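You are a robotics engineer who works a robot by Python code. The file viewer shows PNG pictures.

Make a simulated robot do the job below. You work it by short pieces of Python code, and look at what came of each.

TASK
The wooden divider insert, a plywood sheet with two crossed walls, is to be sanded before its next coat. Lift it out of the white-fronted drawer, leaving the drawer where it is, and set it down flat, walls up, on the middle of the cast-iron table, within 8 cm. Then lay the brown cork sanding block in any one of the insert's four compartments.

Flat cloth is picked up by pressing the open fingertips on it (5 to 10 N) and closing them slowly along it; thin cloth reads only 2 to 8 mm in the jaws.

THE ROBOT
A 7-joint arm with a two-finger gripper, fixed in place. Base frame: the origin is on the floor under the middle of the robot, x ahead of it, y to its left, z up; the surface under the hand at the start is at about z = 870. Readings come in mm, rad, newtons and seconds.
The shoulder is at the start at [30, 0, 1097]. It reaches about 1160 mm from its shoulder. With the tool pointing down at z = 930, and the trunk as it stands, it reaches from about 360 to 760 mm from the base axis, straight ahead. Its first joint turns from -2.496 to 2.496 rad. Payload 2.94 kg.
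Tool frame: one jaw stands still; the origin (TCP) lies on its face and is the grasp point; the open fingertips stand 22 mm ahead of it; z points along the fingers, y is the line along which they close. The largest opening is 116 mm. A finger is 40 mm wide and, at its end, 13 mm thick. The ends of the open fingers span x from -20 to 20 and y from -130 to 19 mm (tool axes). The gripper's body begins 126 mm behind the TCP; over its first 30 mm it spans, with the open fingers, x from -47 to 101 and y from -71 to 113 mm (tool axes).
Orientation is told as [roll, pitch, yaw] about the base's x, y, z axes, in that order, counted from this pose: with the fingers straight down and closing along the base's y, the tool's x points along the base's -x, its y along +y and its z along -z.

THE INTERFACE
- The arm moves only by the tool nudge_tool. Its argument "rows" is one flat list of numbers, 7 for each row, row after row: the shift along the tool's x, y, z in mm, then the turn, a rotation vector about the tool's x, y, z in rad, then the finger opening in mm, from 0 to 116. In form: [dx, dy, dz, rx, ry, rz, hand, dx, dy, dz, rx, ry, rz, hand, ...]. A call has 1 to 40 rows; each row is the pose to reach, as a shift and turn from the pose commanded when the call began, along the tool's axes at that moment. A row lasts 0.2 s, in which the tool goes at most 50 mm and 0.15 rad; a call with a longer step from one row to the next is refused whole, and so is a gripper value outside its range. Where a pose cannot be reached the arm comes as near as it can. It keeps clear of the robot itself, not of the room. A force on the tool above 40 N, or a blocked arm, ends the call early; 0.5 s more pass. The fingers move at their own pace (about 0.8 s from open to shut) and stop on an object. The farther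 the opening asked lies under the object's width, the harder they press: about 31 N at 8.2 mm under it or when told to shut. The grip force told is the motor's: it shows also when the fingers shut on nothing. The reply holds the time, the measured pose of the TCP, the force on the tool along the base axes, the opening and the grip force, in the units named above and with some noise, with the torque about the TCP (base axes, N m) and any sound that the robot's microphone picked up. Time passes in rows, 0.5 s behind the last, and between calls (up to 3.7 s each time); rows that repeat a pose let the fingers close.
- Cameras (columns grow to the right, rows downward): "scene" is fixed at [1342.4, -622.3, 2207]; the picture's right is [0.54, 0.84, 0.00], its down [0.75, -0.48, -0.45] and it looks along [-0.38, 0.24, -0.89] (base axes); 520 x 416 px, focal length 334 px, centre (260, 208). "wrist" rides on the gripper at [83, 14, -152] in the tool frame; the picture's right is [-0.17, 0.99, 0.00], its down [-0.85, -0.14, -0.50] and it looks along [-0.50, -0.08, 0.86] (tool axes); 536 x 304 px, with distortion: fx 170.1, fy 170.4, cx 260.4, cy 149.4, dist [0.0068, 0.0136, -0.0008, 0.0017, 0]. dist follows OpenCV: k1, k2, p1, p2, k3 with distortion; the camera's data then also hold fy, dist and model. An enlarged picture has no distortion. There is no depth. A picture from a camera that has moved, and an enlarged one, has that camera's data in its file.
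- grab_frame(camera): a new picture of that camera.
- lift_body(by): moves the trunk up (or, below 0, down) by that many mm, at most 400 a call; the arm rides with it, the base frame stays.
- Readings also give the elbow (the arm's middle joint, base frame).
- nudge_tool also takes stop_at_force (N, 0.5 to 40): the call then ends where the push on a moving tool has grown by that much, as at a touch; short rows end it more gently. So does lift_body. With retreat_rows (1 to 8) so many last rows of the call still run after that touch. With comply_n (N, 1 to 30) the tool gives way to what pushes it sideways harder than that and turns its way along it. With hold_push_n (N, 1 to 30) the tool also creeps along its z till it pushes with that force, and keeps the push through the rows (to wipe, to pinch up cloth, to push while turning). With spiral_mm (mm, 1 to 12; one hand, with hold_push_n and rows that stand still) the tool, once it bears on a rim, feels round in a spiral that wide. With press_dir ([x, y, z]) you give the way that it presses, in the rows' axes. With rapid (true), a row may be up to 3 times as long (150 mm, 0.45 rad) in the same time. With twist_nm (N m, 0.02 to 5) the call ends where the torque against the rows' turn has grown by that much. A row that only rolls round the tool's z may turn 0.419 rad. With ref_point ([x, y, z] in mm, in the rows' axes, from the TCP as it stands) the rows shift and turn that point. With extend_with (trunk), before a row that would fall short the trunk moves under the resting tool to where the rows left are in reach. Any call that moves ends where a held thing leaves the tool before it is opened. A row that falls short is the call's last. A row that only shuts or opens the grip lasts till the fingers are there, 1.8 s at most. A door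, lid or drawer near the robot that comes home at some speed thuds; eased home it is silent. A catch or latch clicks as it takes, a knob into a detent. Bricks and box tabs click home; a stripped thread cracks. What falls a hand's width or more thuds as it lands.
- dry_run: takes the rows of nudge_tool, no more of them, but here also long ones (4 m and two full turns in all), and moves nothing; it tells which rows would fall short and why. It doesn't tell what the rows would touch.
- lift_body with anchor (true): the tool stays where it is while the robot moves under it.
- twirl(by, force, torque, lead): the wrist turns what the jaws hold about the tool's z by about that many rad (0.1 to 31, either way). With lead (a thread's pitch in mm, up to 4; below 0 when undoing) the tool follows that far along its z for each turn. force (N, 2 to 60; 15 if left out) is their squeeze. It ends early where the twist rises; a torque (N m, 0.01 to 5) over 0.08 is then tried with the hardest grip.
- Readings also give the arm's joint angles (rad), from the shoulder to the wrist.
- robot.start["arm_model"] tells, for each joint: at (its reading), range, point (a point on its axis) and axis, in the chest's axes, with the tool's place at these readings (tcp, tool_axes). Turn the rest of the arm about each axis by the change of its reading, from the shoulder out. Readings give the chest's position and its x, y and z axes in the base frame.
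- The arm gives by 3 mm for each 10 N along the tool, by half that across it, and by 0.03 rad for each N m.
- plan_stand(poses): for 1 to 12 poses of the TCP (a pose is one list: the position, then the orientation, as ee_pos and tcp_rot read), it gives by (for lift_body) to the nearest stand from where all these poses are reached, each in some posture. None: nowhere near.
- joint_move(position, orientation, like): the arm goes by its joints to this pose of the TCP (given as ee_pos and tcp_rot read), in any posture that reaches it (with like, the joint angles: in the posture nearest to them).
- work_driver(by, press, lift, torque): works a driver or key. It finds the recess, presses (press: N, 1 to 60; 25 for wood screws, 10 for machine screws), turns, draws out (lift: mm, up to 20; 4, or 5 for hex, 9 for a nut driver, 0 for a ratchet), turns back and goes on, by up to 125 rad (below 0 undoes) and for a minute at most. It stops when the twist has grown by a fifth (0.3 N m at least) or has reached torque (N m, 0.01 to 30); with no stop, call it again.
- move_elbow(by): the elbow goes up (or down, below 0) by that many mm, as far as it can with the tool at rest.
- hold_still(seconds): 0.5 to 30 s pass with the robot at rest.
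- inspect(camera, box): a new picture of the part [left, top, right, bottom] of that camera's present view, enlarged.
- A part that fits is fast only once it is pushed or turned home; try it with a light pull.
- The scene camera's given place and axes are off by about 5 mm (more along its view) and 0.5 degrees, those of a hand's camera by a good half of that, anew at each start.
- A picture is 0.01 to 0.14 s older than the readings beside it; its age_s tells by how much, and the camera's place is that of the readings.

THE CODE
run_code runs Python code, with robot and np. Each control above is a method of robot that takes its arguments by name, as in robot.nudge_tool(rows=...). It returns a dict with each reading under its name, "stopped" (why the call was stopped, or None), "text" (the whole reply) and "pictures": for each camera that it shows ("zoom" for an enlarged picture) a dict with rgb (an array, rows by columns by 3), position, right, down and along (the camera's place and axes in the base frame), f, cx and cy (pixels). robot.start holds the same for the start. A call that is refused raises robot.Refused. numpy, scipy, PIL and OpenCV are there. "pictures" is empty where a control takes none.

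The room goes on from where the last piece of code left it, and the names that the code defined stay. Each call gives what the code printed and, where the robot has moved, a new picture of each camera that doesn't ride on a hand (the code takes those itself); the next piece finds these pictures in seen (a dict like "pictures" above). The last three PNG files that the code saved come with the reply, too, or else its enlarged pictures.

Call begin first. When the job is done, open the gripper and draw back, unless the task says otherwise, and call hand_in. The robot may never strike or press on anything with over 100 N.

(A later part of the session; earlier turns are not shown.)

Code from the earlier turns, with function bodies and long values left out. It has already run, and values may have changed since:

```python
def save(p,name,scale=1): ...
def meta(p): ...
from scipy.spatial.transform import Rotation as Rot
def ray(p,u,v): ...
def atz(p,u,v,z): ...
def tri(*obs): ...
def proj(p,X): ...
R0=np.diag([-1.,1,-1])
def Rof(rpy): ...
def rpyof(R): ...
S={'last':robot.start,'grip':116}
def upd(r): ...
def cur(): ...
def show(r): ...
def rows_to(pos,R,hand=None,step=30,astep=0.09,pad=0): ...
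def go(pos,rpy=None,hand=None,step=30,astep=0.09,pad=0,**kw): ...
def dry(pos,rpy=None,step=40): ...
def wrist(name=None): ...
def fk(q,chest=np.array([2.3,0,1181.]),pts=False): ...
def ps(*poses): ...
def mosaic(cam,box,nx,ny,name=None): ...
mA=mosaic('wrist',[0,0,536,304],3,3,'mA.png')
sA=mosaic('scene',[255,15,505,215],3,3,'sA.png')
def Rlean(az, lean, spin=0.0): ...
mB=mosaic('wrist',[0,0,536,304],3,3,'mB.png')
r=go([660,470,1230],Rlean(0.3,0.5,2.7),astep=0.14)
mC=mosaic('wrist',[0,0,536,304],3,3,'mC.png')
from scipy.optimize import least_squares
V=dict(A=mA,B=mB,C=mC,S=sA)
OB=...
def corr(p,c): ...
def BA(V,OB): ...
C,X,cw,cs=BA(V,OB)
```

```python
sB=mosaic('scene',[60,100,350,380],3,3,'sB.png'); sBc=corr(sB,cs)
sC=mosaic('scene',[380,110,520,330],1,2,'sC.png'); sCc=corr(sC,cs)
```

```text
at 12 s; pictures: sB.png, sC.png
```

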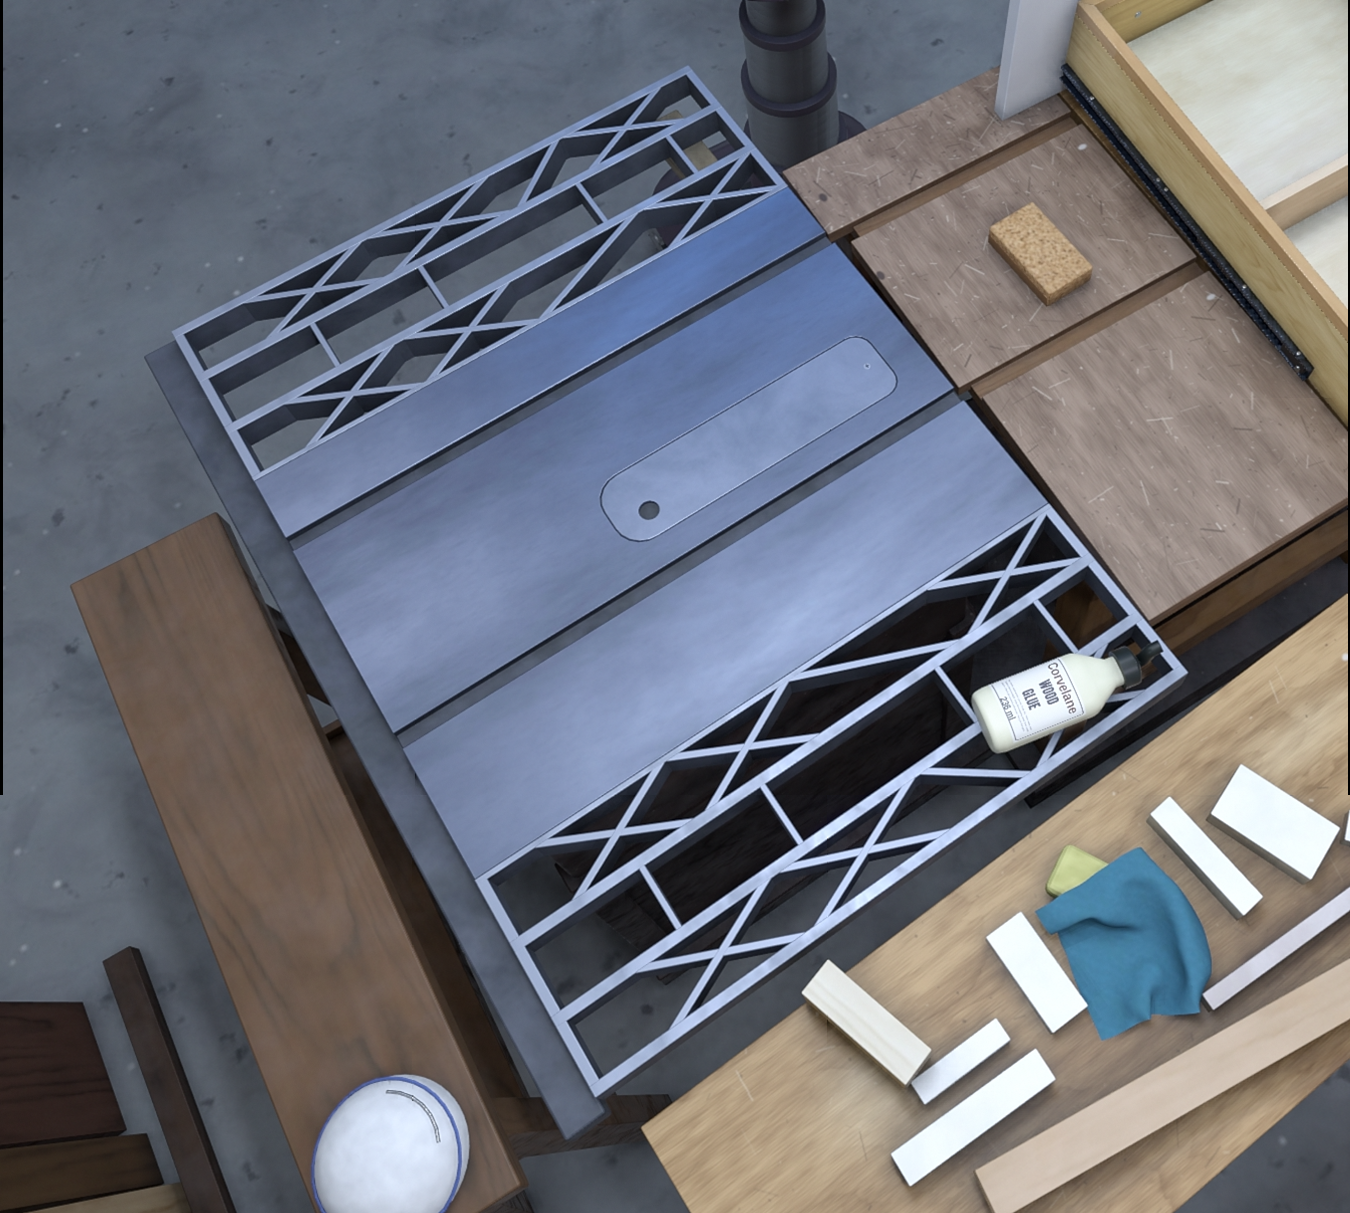

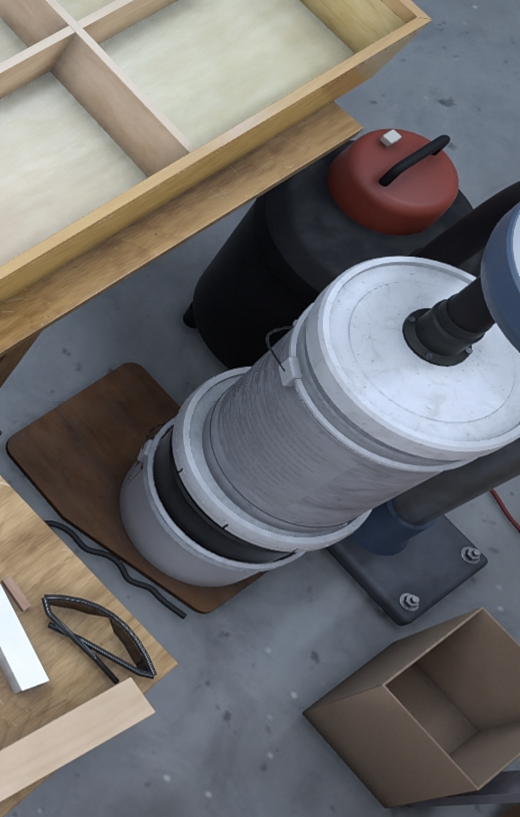

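```python
cor={n:atz(sBc,*uv,870) for n,uv in dict(a=(172,332),b=(689,66),c=(1188,672),d=(597,1094)).items()}
print(cor); TC=np.mean(list(cor.values()),axis=0); print('centre',TC)
for n,uv,z in [('bottle1',(973,695),890),('bottle2',(1075,653),890),('bottle3',(1000,752),890),('bottle tip',(1158,648),890),('outfeed1',(783,173),870),('outfeed2',(1152,620),870),('solid',(256,478),870),('solid',(1048,505),870)]:
    print(n,atz(sBc,*uv,z))
print('bucket top',tri((sCc,440,335),(C['B'],435,248),(C['C'],520,25)))
for z in (1000,1100,1200,1300): print(z,'drill table edge',atz(C['B'],262,270,z),atz(sCc,482,270,z))
```

```text
{'a': array([ 212.1, -869.4,  870. ]), 'b': array([ 176.1, -211. ,  870. ]), 'c': array([1112.8, -160.9,  870. ]), 'd': array([1147.3, -816.2,  870. ])}
centre [ 662.1 -514.4  870. ]
bottle1 [1026.4 -355.   890. ]
bottle2 [1043.3 -248.7  890. ]
bottle3 [1085.9 -363.8  890. ]
bottle tip [1081.6 -177.9  890. ]
outfeed1 [ 377.4 -194.7  870. ]
outfeed2 [1050.8 -158.7  870. ]
solid [ 431.4 -854.7  870. ]
solid [ 892.6 -174.8  870. ]
bucket top (array([1313.6,  800.8,  721.1]), array([1.5, 7.9, 8.3]))
1000 drill table edge [1308.7  747.8 1000. ] [1288.8  641.5 1000. ]
1100 drill table edge [1137.1  638.8 1100. ] [1293.8  535.8 1100. ]
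1200 drill table edge [ 965.6  529.8 1200. ] [1298.8  430.1 1200. ]
1300 drill table edge [ 794.1  420.8 1300. ] [1303.8  324.4 1300. ]
at 12 s; pictures: none, as the robot has not moved
```

```python
Ri=Rot.from_euler('z',-0.004).as_matrix()@Rot.from_euler('y',0.072).as_matrix()
nrm=Ri[:,2]
def P6(p,R): return list(p)+list(rpyof(R))
for lean in (0.45,0.5,0.55,0.6,0.65):
    Rg=Rlean(-0.004,lean,np.pi); G=np.array([722,498,955.])
    Rd=Rlean(-1.518,lean+0.072,np.pi); D=np.array([615,-513,915.])
    print(lean,ps(P6(G,Rg)),ps(P6(G,Rg),P6(G+nrm*110,Rg)),ps(P6(G+nrm*210,Rg)),ps(P6(G,Rg),P6(G+nrm*210,Rg)),'drop',ps(P6(D,Rd)),ps(P6(D,Rd),P6(D+[0,0,250],Rd)))
r=go(cur()[0],hand=12,pad=3)
wq=mosaic('wrist',[160,80,360,304],1,2,'wq.png')
sq=robot.inspect(camera='scene',box=[350,0,450,80])['pictures']['zoom'];save(sq,'sq.png',2)
```

```text
0.45 None None None None drop 0.0 0.0
0.5 None None None None drop 0.0 0.0
0.55 -100.0 None None None drop 0.0 0.0
0.6 0.0 0.0 100.0 None drop 0.0 0.0
0.65 0.0 0.0 100.0 0.0 drop 0.0 0.0
stop None pos [ 658.7  470.3 1230.5] rot [-0.223, 0.45, 2.95] F [ 0.3  0.3 -0.7] T [0.03, -0.02, 0.02] gap 12.2 gf 0.0
   q [-0.499, 0.325, -0.162, 0.173, -0.072, 0.337, -2.162] elbow [350.1, 280.7, 1553.6] trunk [-375.0, 115.0]
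at 14 s; pictures: scene, wq.png, sq.png
```

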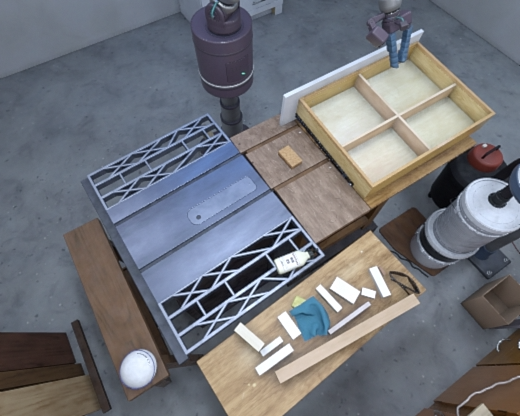

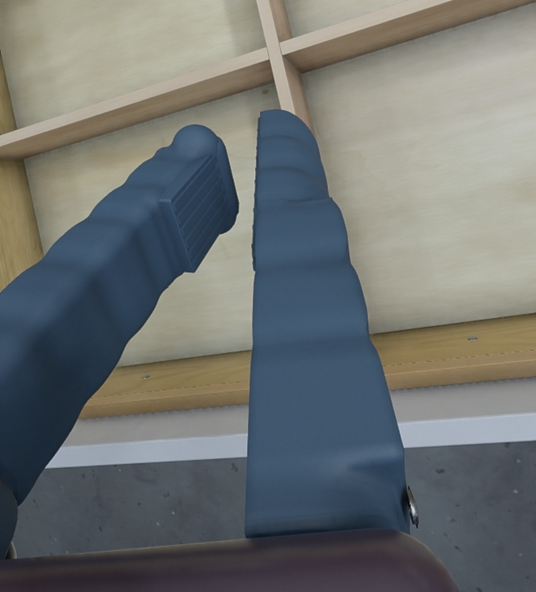

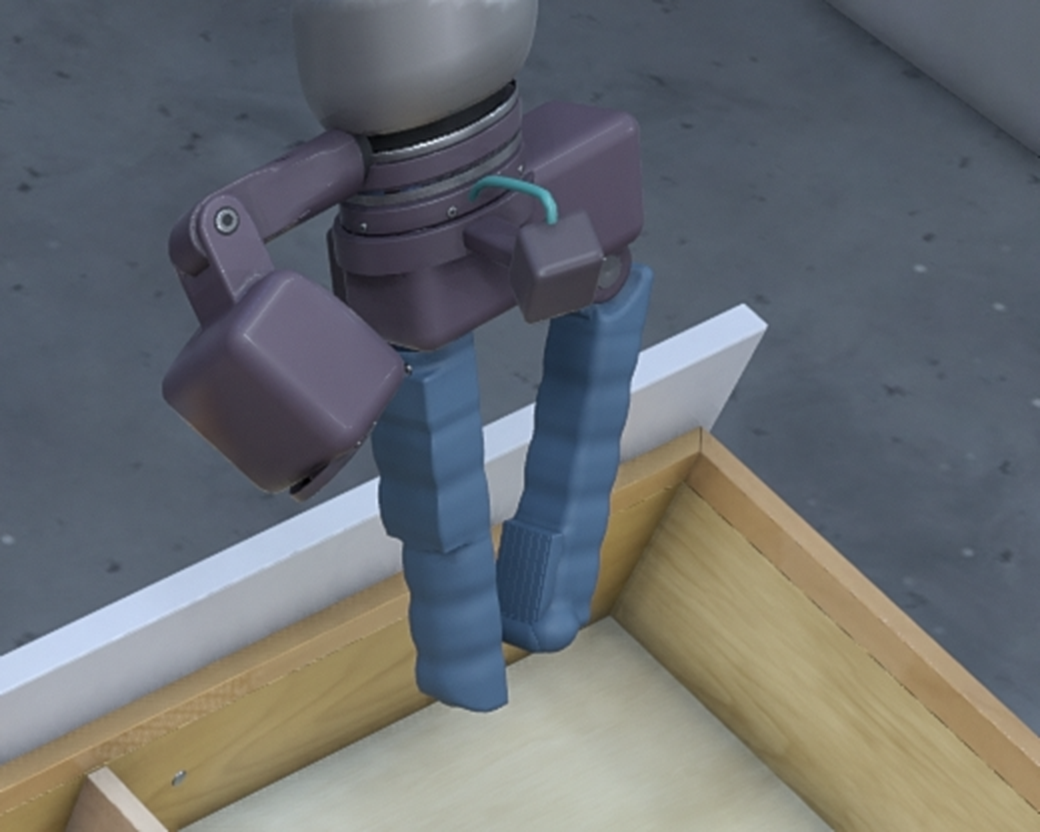

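```python
Rg=Rlean(-0.004,0.65,np.pi); G=np.array([720,498,958.])
pre=G+nrm*95+[0,-8,0]
dry(pre,Rg)
r=go(pre,Rg,hand=45,step=20,astep=0.06,pad=2)
mD=mosaic('wrist',[0,0,536,304],3,3,'mD.png')
dry(G,Rg,step=10)
```

```text
every row is in reach
stop None pos [ 728.3  489.  1054.6] rot [-0.005, 0.65, 3.135] F [ 0.3  0.3 -0.2] T [0.01, 0.0, -0.02] gap 44.8 gf 0.1
   q [-0.482, 0.506, -0.208, 0.065, -0.572, 0.333, -2.009] elbow [393.0, 330.9, 1369.8] trunk [-375.0, 115.0]
every row is in reach
at 16 s; pictures: scene, mD.png
```

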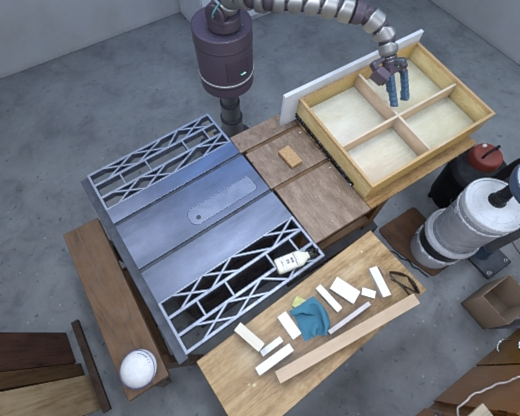

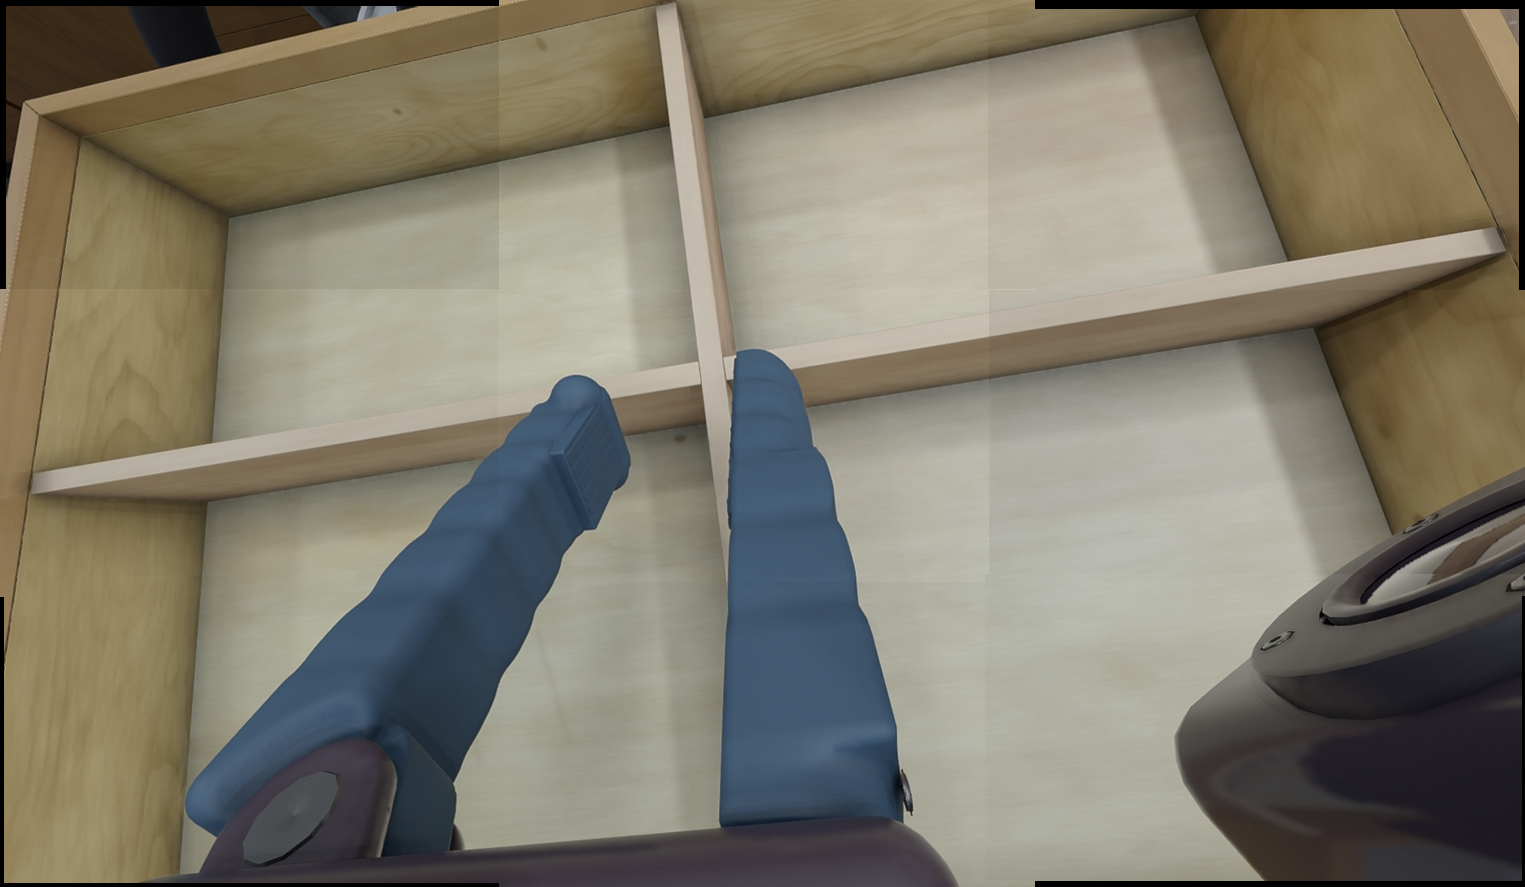

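```python
V['D']=mD
for n,uv in dict(farL=(24,103),cross=(713,370),wleft=(33,483),wright=(1500,240),wfar=(667,5),f_farL=(229,217),f_wleft=(208,502),f_wright=(1313,327)).items(): OB[n]['D']=uv
OB['knot2']=dict(C=(741,329),D=(680,438))
OB['f_wright_far']=dict(C=(1183,133),D=(1288,262))
C,X,cw,cs=BA(V,OB)
def atplane(p,u,v,P0,n):
    o,d=ray(p,u,v); return o+d*((P0-o)@n)/(d@n)
for uv in [(700,361),(723,357),(703,383),(726,380),(715,480),(680,200),(699,200)]:
    print(uv,atplane(C['D'],*uv,X['cross'],nrm))
p,R=cur()
for t_ in ([20,0,22],[-20,0,22],[20,0,0]): print(t_,p+R@t_,proj(C['D'],p+R@t_))
print('floor far right',atplane(C['D'],1196,16,X['f_cross'],nrm),'near right',atplane(C['C'],1286,544,X['f_cross'],nrm))
```

```text
farL [1002.6  900.8  992.3] {'A': 0.3, 'B': 1.9, 'C': 1.3, 'S': 1.1, 'D': 0.2}
nearL [ 462.8  897.  1030.2] {'A': 0.7, 'C': 0.4, 'S': 0.5}
cross [768.2 504.7 988.9] {'B': 2.4, 'C': 0.3, 'S': 0.2, 'D': 0.6}
wleft [767.5 884.  991.3] {'A': 0.2, 'B': 0.9, 'C': 0.4, 'S': 0.5, 'D': 0.5}
wright [767.1 159.7 994.4] {'A': 0.6, 'C': 0.6, 'D': 0.3}
wnear [ 475.8  504.9 1009.3] {'B': 1.8, 'S': 2.2}
wfar [988.7 503.9 976.5] {'A': 1.8, 'B': 0.8, 'C': 1.1, 'D': 0.8}
f_farL [986.1 889.2 890.4] {'A': 0.8, 'B': 1.1, 'C': 1.4, 'D': 0.2}
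f_nearL [471.1 881.2 932. ] {'C': 0.4, 'S': 0.3}
f_wleft [756.6 888.2 906.2] {'A': 1.1, 'C': 0.5, 'B': 2.9, 'D': 0.8}
f_wright [756.7 158.1 911.5] {'A': 1.1, 'C': 1.8, 'D': 0.4}
f_cross [756.7 496.7 910.4] {'B': 0.7, 'C': 0.7}
knot [592.2 190.  923.9] {'A': 0.5, 'C': 0.4}
s1 [470.2 228.  970.7] {'S': 1.2, 'C': 1.7, 'B': 0.3}
s2 [469.7 393.1 970.6] {'S': 0.1, 'C': 0.9, 'B': 0.9}
s3 [471.2 571.5 972. ] {'S': 0.3, 'B': 0.3}
s4 [469.7 741.1 970.3] {'S': 1.0, 'C': 0.8, 'B': 0.3}
corkFL [690.5  20.5 893.2] {'A': 5.0, 'C': 2.8, 'S': 1.5}
corkNL [583.3  12.6 894.3] {'A': 3.4, 'C': 2.0, 'S': 0.9}
corkNR [588.6 -48.1 897.8] {'A': 0.1, 'S': 0.1}
corkFR [694.7 -42.1 897.4] {'A': 0.9, 'S': 1.1}
whiteL [ 447.9  907.4 1085.6] {'A': 0.2, 'S': 0.3}
whiteL2 [ 463.7  908.6 1083.9] {'A': 0.1, 'S': 0.2}
knot2 [746.1 537.2 932.6] {'C': 0.6, 'D': 0.4}
f_wright_far [799.6 154.9 905.1] {'C': 0.8, 'D': 0.6}
wrist [-0.2698, 1.3239, -0.567, 0.0012, 0.007, 0.0041] scene [0.5375, 12.6063, 0.3067, -0.0086, -0.0033, -0.0095]
(700, 361) [774.2 510.5 988.5]
(723, 357) [774.3 498.8 988.5]
(703, 383) [762.7 510.3 989.3]
(726, 380) [762.3 498.9 989.3]
(715, 480) [714.5 510.2 992.8]
(680, 200) [865.3 510.7 981.9]
(699, 200) [863.1 500.6 982.1]
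[20, 0, 22] [ 757.5  488.9 1049.2] [731.8 351. ]
[-20, 0, 22] [ 725.7  489.1 1025. ] [749.4 442.8]
[20, 0, 0] [ 744.2  488.9 1066.7] [730.7 374.5]
floor far right [985.  154.9 893.9] near right [469.1 159.  931.1]
at 16 s; pictures: none, as the robot has not moved
```

```python
G=np.array([725,498.5,957.])
r=go(G+[0,-7,0]+nrm*40,Rg,step=8,stop_at_force=6)
if not r['stopped']:
    r=go(G+[0,-7,0],Rg,step=5,stop_at_force=6)
wz=robot.inspect(camera='wrist',box=[170,60,350,220])['pictures']['zoom'];save(wz,'wz.png',2)
sq=robot.inspect(camera='scene',box=[350,60,440,140])['pictures']['zoom'];save(sq,'sq.png',2)
```

```text
stop None pos [727.8 491.3 996.2] rot [-0.005, 0.65, 3.133] F [ 0.4  0.4 -0.2] T [0.04, -0.04, -0.01] gap 44.8 gf 0.1
   q [-0.497, 0.553, -0.197, 0.038, -0.644, 0.328, -1.981] elbow [397.1, 332.4, 1316.1] trunk [-375.0, 115.0]
stop None pos [726.8 491.9 955.5] rot [0.001, 0.653, 3.137] F [0.1 0.6 0.2] T [-0.01, 0.03, -0.02] gap 44.8 gf 0.1
   q [-0.586, 0.581, -0.138, 0.031, -0.674, 0.309, -1.97] elbow [392.3, 337.8, 1286.2] trunk [-375.0, 115.0]
at 21 s; pictures: scene, wz.png, sq.png
```

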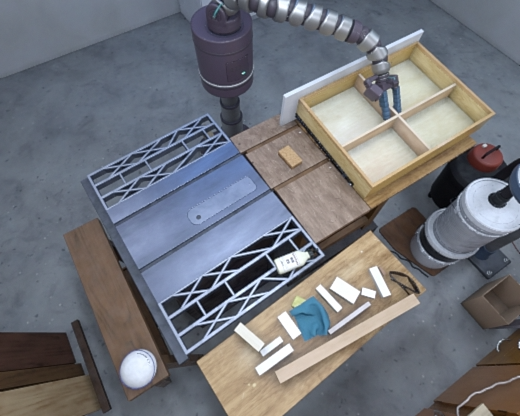

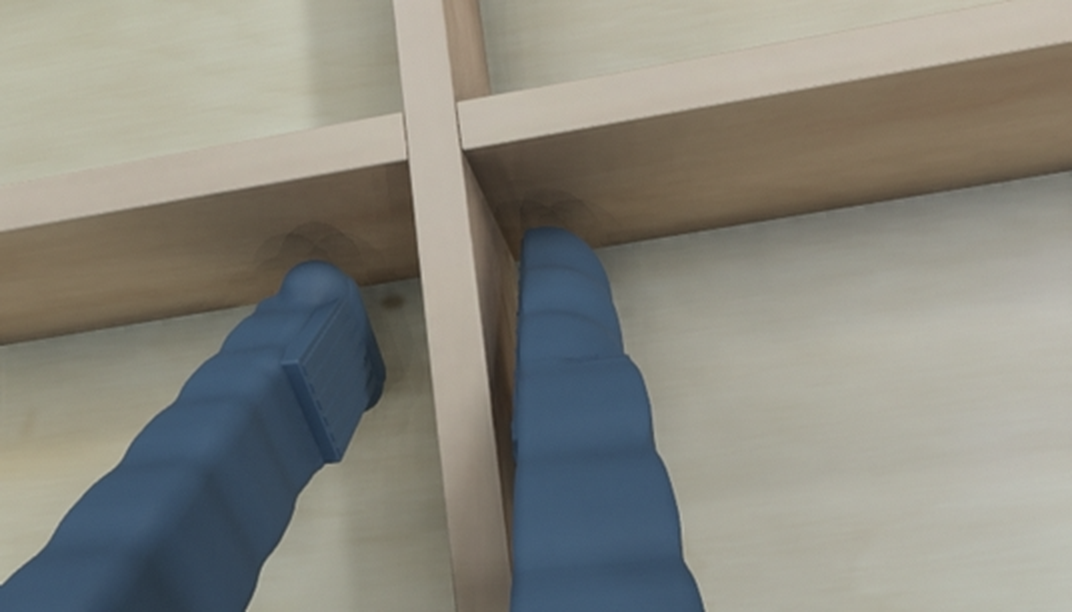

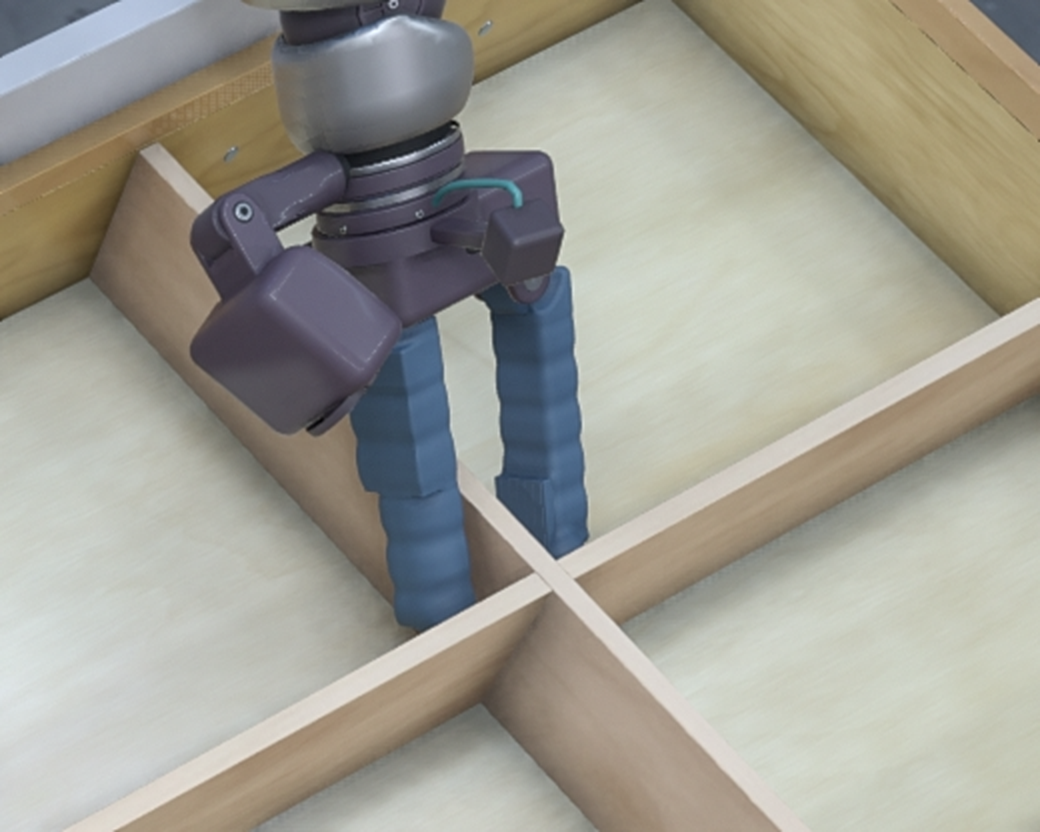

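```python
def rel(d,rv=(0,0,0),**kw):
    p,R=cur(); return go(p+np.array(d,float),Rot.from_rotvec(rv).as_matrix()@R,**kw)
r=rel([0,7.5,0],step=0.75,stop_at_force=2.5)
print(r['text'])
```

```text
stop stopped in row 11: the force on the tool changed by as much as was asked; the commanded pose now lies on the row's line, as far along as the tool got pos [726.  497.7 954.6] rot [0.002, 0.651, 3.139] F [ 0.1  0.  -0.7] T [0.02, -0.01, 0.0] gap 44.8 gf 0.2
   q [-0.651, 0.59, -0.098, 0.017, -0.646, 0.312, -2.011] elbow [389.4, 348.2, 1280.4] trunk [-378.0, 112.0]
time: 23.6
ee_pos: [726.0, 497.7, 954.6]
tcp_rot: [0.002, 0.651, 3.139]
contact_force: [0.1, 0.0, -0.7]
wrist_torque: [0.02, -0.01, 0.0]
finger_gap: 44.8
grip_force: 0.2
joint angles: [-0.651, 0.59, -0.098, 0.017, -0.646, 0.312, -2.011]
elbow: [389.4, 348.2, 1280.4]
joints allow a turn about the tool's z of: [5.236, -0.873]
trunk travel left (down, up): [-378.0, 112.0]
chest position: [3.9, 3.1, 1283.1]
chest axes: [[1.0, 0.0001, -0.0021], [-0.0001, 1.0, -0.0021], [0.0021, 0.0021, 1.0]]
stopped in row 11: the force on the tool changed by as much as was asked; the commanded pose now lies on the row's line, as far along as the tool got
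at 24 s; pictures: scene
```

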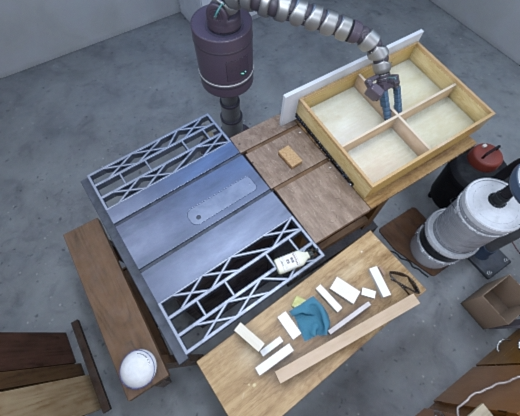

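```python
def still(hand,n=4):
    S['grip']=hand
    r=upd(robot.nudge_tool(rows=[0,0,0,0,0,0,hand]*n)); show(r); return r
r=still(20,3)
r=still(0,6)
r=upd(robot.hold_still(seconds=1)); show(r)
G0,RG0=cur()
wz=robot.inspect(camera='wrist',box=[170,60,350,220])['pictures']['zoom'];save(wz,'wz.png',2)
wG=wrist('wG.png')
```

```text
stop None pos [726.3 497.2 954.3] rot [0.004, 0.651, 3.139] F [-0.3 -0.5 -0.5] T [0.02, -0.02, -0.03] gap 20.1 gf 0.0
   q [-0.649, 0.592, -0.098, 0.014, -0.644, 0.314, -2.016] elbow [388.9, 348.1, 1278.7] trunk [-378.0, 112.0]
stop None pos [724.9 496.8 955.6] rot [-0.001, 0.649, -3.139] F [-5.3 -2.8  7.5] T [-0.96, 0.16, -0.35] gap 11.3 gf 30.7
   q [-0.648, 0.588, -0.098, 0.021, -0.642, 0.309, -2.012] elbow [387.4, 348.3, 1286.4] trunk [-378.0, 112.0]
stop None pos [724.9 496.9 955.8] rot [-0.001, 0.65, 3.142] F [-1.5 -3.4  1.1] T [0.18, 0.12, 0.37] gap 11.8 gf 30.9
   q [-0.648, 0.586, -0.098, 0.023, -0.646, 0.307, -2.007] elbow [387.4, 348.3, 1286.4] trunk [-378.0, 112.0]
at 27 s; pictures: scene, wz.png, wG.png
```

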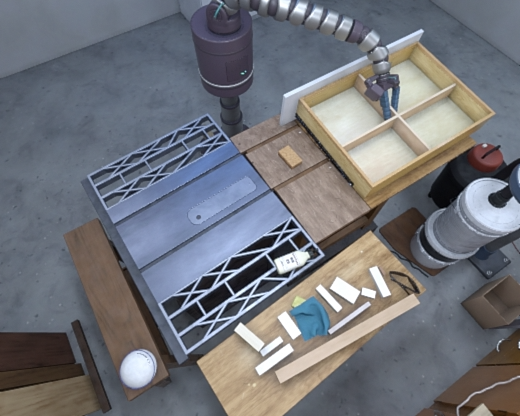

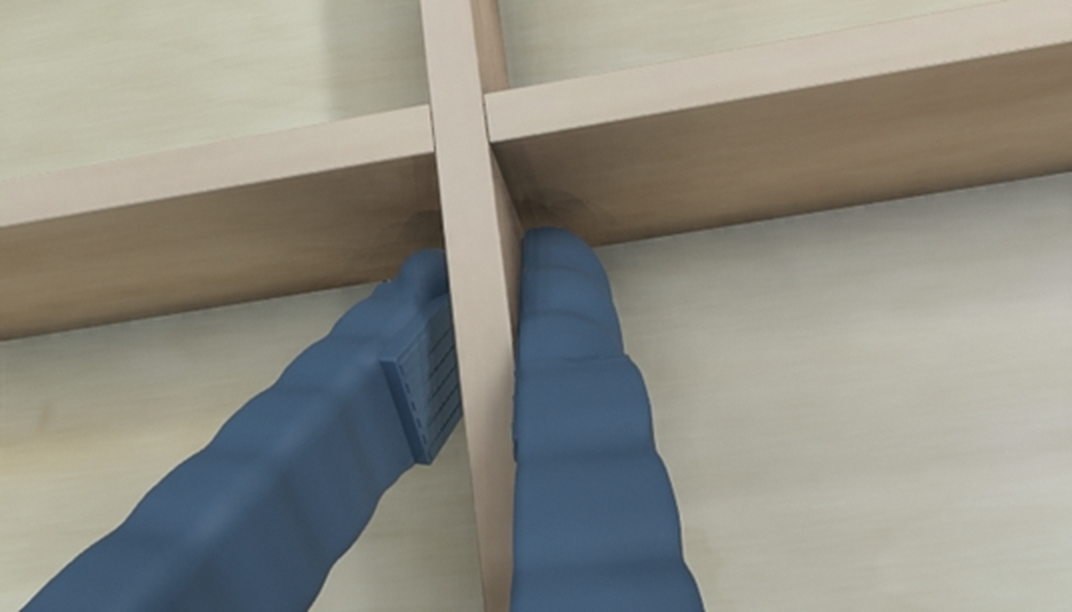

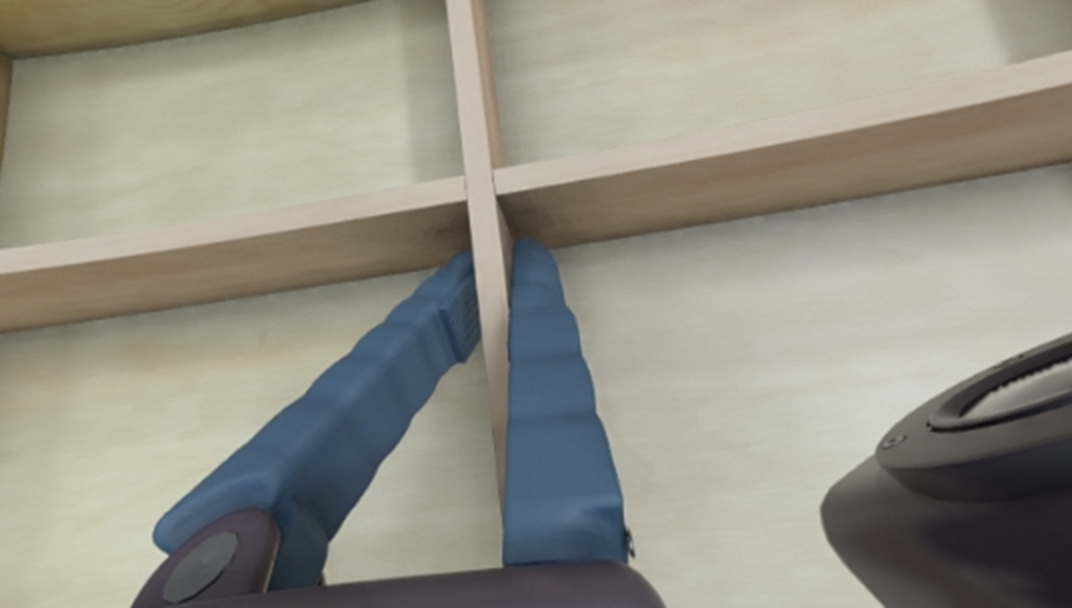

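```python
r=rel(nrm*15,step=1.5,pad=4,stop_at_force=32)
r=upd(robot.hold_still(seconds=1)); show(r)
wz=robot.inspect(camera='wrist',box=[170,60,350,220])['pictures']['zoom'];save(wz,'wz.png',2)
sq=mosaic('scene',[270,15,505,215],2,2,'sq.png')
```

```text
stop None pos [726.  497.  965.3] rot [0.015, 0.643, -3.134] F [ -4.4   1.  -17.8] T [-0.25, 0.15, 0.18] gap 11.8 gf 30.5
   q [-0.642, 0.581, -0.103, 0.021, -0.632, 0.318, -2.032] elbow [388.4, 346.3, 1290.7] trunk [-378.0, 112.0]
stop None pos [726.5 497.1 965.4] rot [0.015, 0.646, -3.134] F [ -2.5   0.5 -15.3] T [0.42, -0.07, 0.34] gap 11.8 gf 31.2
   q [-0.644, 0.581, -0.101, 0.021, -0.634, 0.318, -2.028] elbow [388.4, 346.3, 1290.7] trunk [-378.0, 112.0]
at 32 s; pictures: scene, wz.png, sq.png
```

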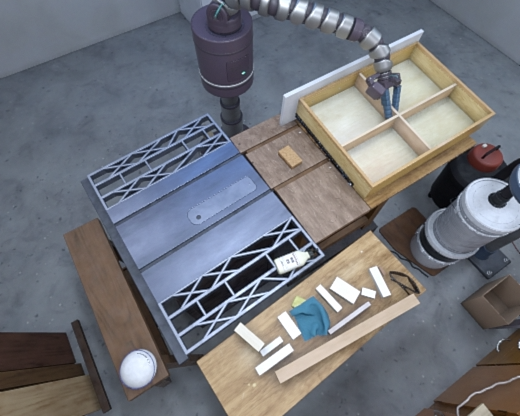

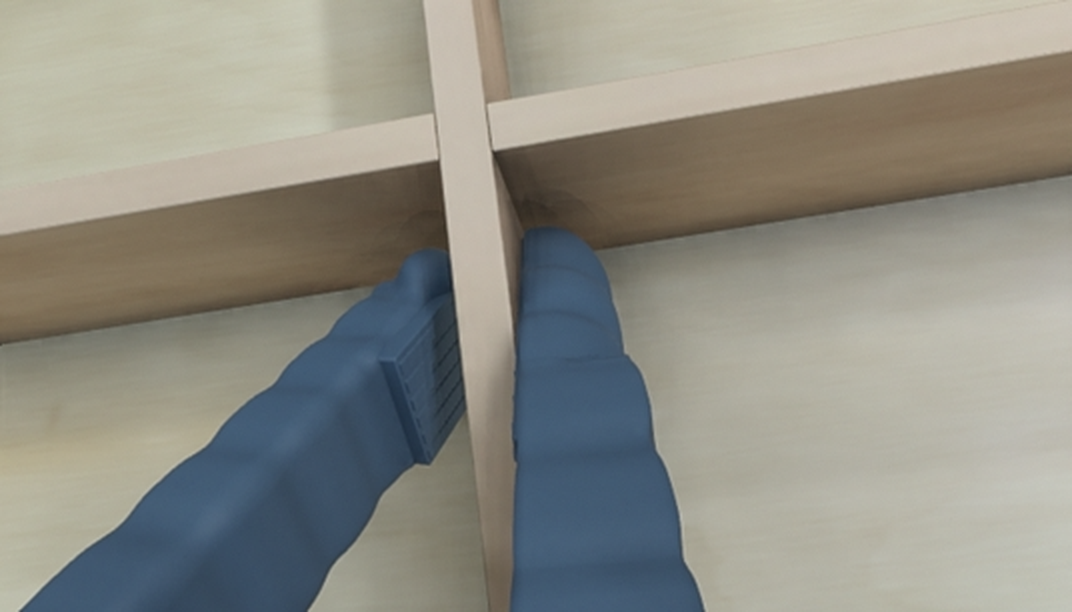

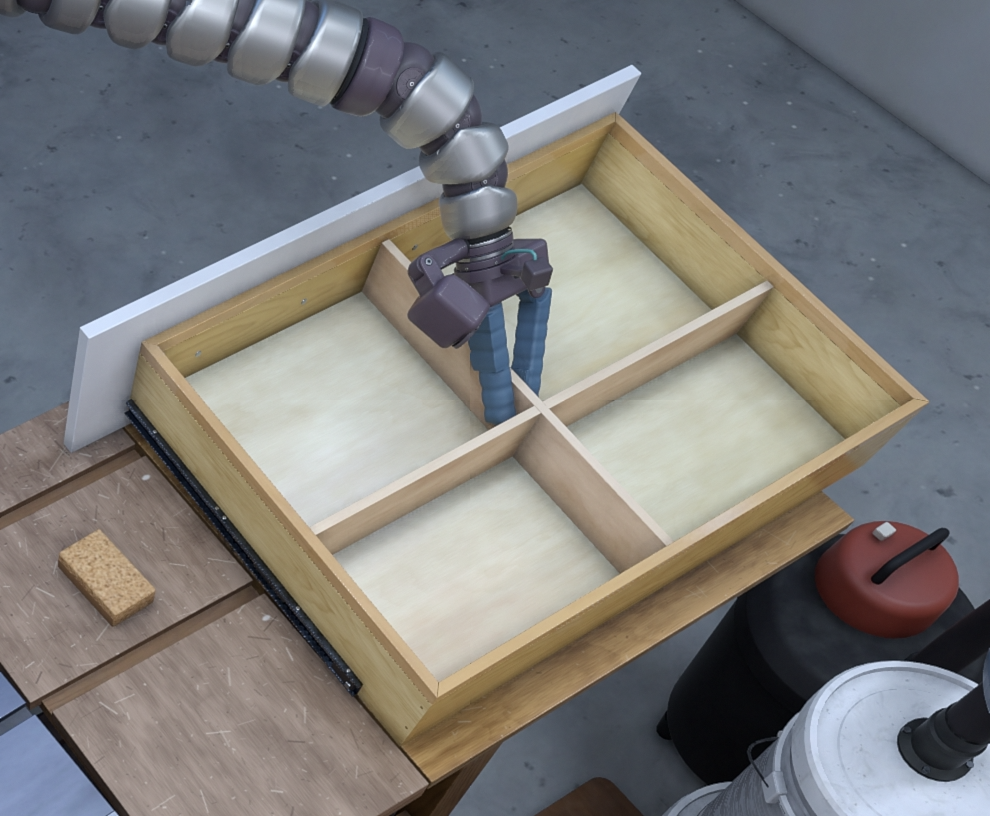

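```python
r=rel(nrm*15,rv=(0.012,0,0),step=2,pad=4,stop_at_force=14)
r=upd(robot.hold_still(seconds=1)); show(r)
if not r['stopped'] and r['contact_force'][2]>-24:
    r=rel(nrm*25,step=2.5,pad=4,stop_at_force=12)
    r=upd(robot.hold_still(seconds=1)); show(r)
wz=robot.inspect(camera='wrist',box=[170,60,350,220])['pictures']['zoom'];save(wz,'wz.png',2)
sq=mosaic('scene',[270,15,505,215],2,2,'sq.png')
```

```text
stop None pos [727.1 496.4 980. ] rot [-0.001, 0.651, 3.139] F [ -4.2  -1.3 -17.5] T [-0.12, -0.08, 0.51] gap 11.8 gf 30.6
   q [-0.637, 0.56, -0.105, 0.044, -0.635, 0.305, -2.0] elbow [391.3, 344.2, 1311.0] trunk [-378.0, 112.0]
stop None pos [727.2 496.5 980.4] rot [-0.002, 0.651, 3.139] F [ -2.8  -0.7 -17.4] T [-0.37, 0.12, 0.22] gap 11.8 gf 31.0
   q [-0.637, 0.56, -0.105, 0.044, -0.635, 0.305, -2.0] elbow [391.3, 344.2, 1311.0] trunk [-378.0, 112.0]
stop None pos [ 730.1  496.8 1005.3] rot [0.0, 0.652, 3.141] F [ -2.5   2.1 -18.5] T [-0.44, 0.04, 0.03] gap 11.8 gf 31.1
   q [-0.627, 0.539, -0.112, 0.056, -0.618, 0.309, -2.009] elbow [393.1, 345.8, 1333.7] trunk [-378.0, 112.0]
stop None pos [ 730.2  496.8 1005. ] rot [-0.003, 0.656, 3.142] F [ -2.8   3.1 -18.9] T [-0.5, 0.03, -0.11] gap 11.8 gf 31.4
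   q [-0.627, 0.539, -0.112, 0.058, -0.621, 0.307, -2.005] elbow [393.1, 345.8, 1333.7] trunk [-378.0, 112.0]
at 39 s; pictures: scene, wz.png, sq.png
```

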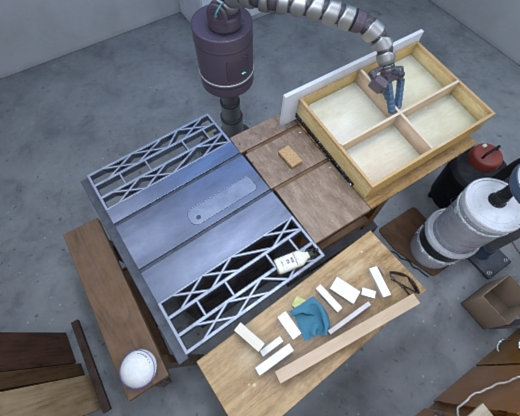

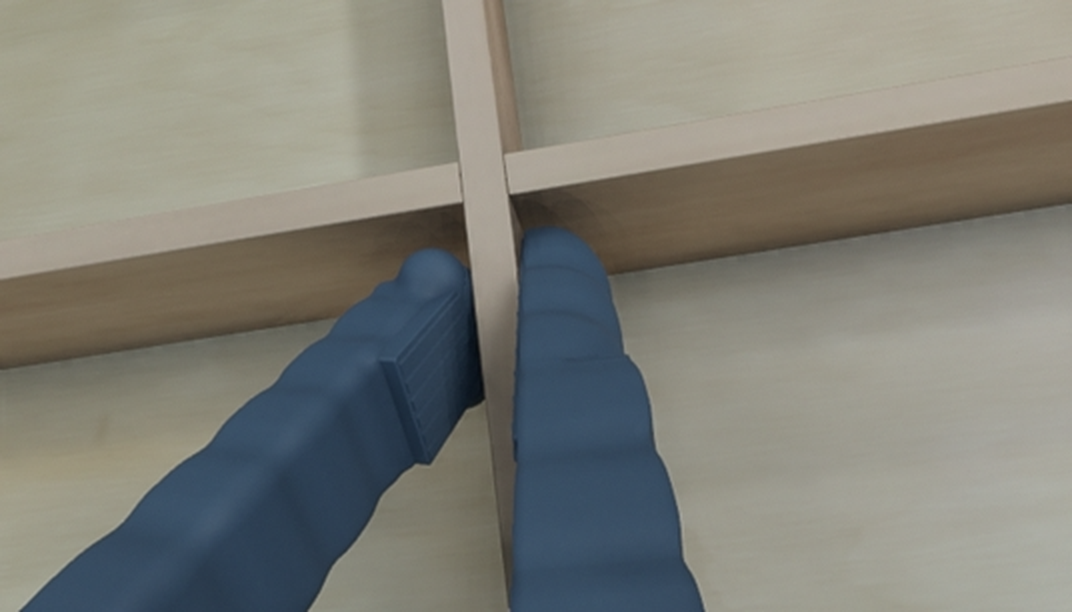

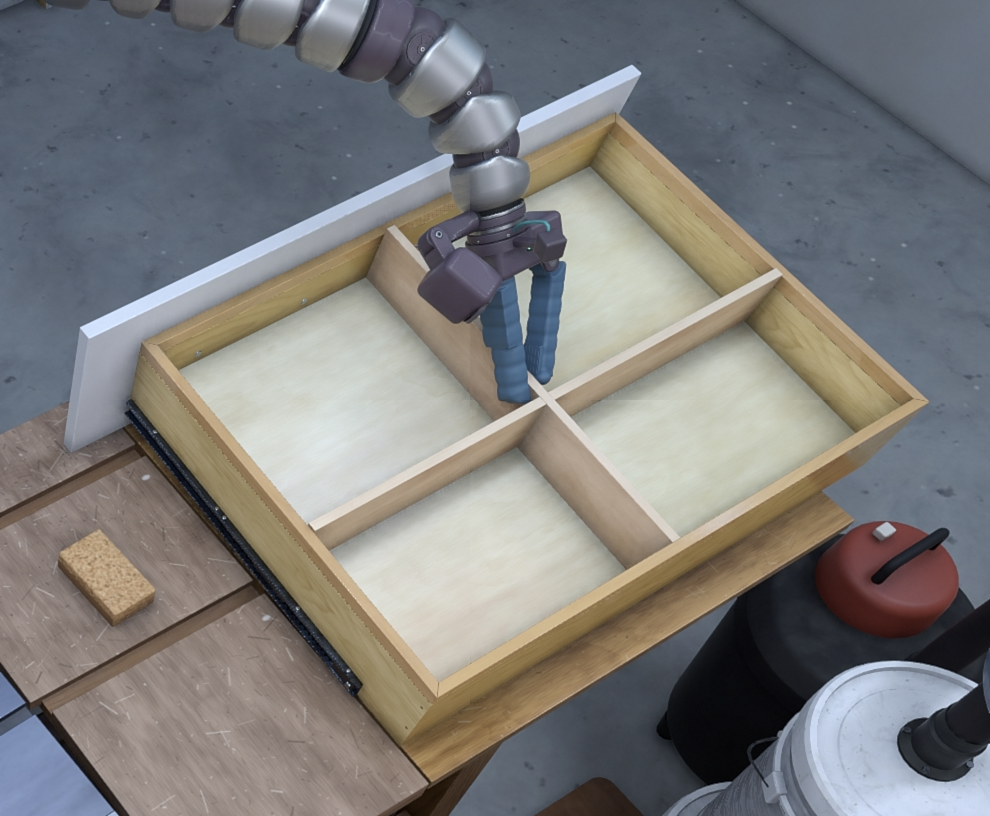

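```python
r=rel(-nrm*36,step=4,stop_at_force=15)
r=upd(robot.hold_still(seconds=0.5)); show(r)
wz=robot.inspect(camera='wrist',box=[170,60,350,220])['pictures']['zoom'];save(wz,'wz.png',2)
sq=mosaic('scene',[270,15,505,215],2,2,'sq.png')
```

```text
stop None pos [727.8 497.3 983.8] rot [-0.002, 0.659, 3.139] F [-1.7 -2.7 15.2] T [-0.54, 0.29, 0.06] gap 11.8 gf 31.0
   q [-0.627, 0.569, -0.112, 0.03, -0.637, 0.314, -2.012] elbow [389.6, 342.9, 1304.8] trunk [-378.0, 112.0]
stop None pos [727.9 497.3 983.7] rot [-0.003, 0.661, 3.138] F [-4.2 -5.9 15.6] T [0.19, 0.1, 0.74] gap 11.8 gf 31.1
   q [-0.628, 0.569, -0.112, 0.031, -0.642, 0.314, -2.007] elbow [389.1, 344.5, 1305.7] trunk [-378.0, 112.0]
at 42 s; pictures: scene, wz.png, sq.png
```

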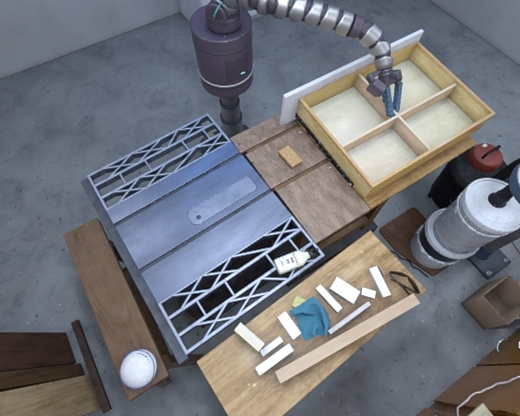

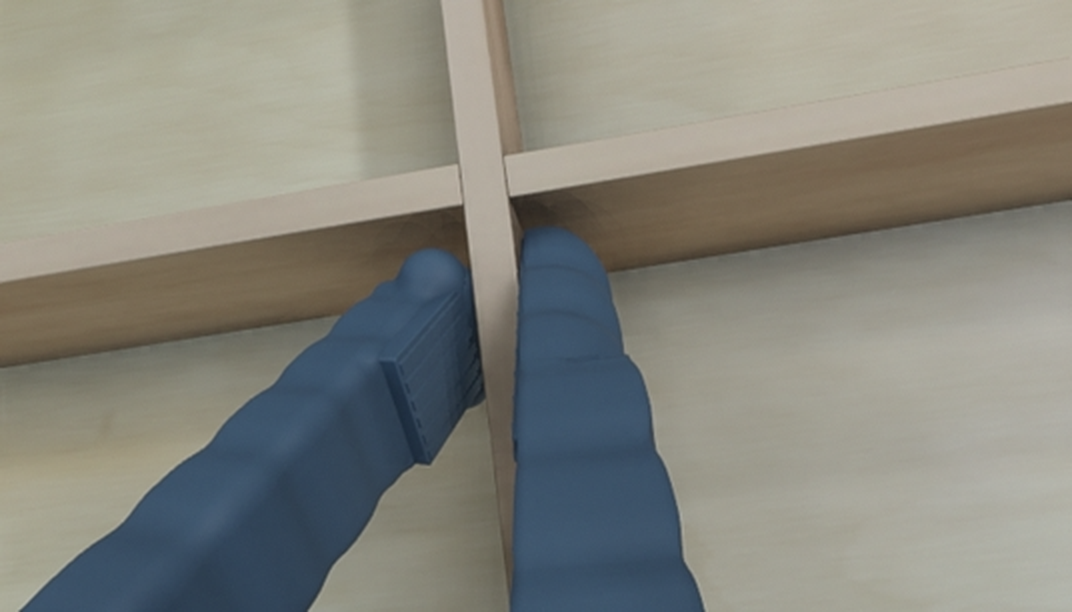

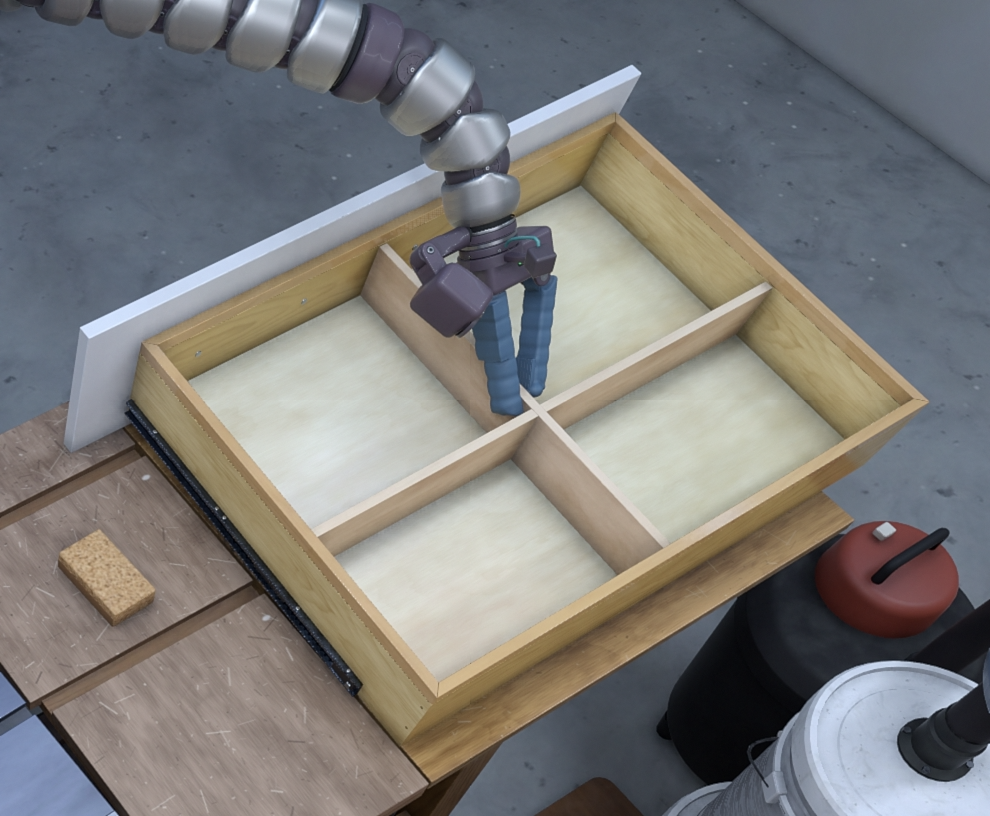

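```python
for i in range(6):
    r=rel(-nrm*2,step=1,pad=4)
    if r['contact_force'][2]>29 or r['stopped']: break
wz=robot.inspect(camera='wrist',box=[170,60,350,220])['pictures']['zoom'];save(wz,'wz.png',2)
```

```text
stop None pos [727.9 497.4 983.3] rot [-0.003, 0.667, 3.139] F [-1.9 -7.1 18.1] T [-0.61, 0.23, 0.05] gap 11.8 gf 31.0
   q [-0.63, 0.567, -0.112, 0.033, -0.653, 0.311, -1.997] elbow [390.7, 343.8, 1306.1] trunk [-378.0, 112.0]
stop None pos [729.3 496.6 983.4] rot [-0.003, 0.669, 3.139] F [-1.1 -5.4 19.3] T [-0.47, 0.27, 0.27] gap 11.8 gf 30.6
   q [-0.63, 0.567, -0.112, 0.035, -0.656, 0.309, -1.99] elbow [389.2, 346.6, 1307.5] trunk [-378.0, 112.0]
stop None pos [728.1 497.2 981.7] rot [-0.003, 0.669, 3.139] F [-0.6 -2.3 20. ] T [-0.53, 0.04, -0.18] gap 11.8 gf 31.1
   q [-0.63, 0.569, -0.112, 0.033, -0.656, 0.311, -1.995] elbow [390.6, 346.2, 1302.2] trunk [-378.0, 112.0]
stop None pos [728.7 495.9 979.7] rot [-0.004, 0.67, 3.138] F [-2.5 -7.2 21.6] T [-0.49, 0.11, 0.44] gap 11.8 gf 31.0
   q [-0.63, 0.571, -0.112, 0.035, -0.663, 0.307, -1.986] elbow [383.1, 347.1, 1299.5] trunk [-378.0, 112.0]
stop None pos [727.8 497.1 978.3] rot [-0.002, 0.67, 3.138] F [ 0.  -3.4 21.6] T [-0.25, -0.13, 0.24] gap 11.8 gf 30.9
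   q [-0.632, 0.571, -0.112, 0.033, -0.665, 0.307, -1.984] elbow [389.9, 346.5, 1300.8] trunk [-378.0, 112.0]
stop None pos [729.3 497.  975.8] rot [-0.003, 0.67, 3.139] F [-4.5 -8.3 25.1] T [-0.2, 0.15, 0.76] gap 11.8 gf 31.1
   q [-0.63, 0.574, -0.112, 0.03, -0.661, 0.311, -1.993] elbow [387.4, 345.4, 1296.1] trunk [-378.0, 112.0]
at 50 s; pictures: scene, wz.png
```

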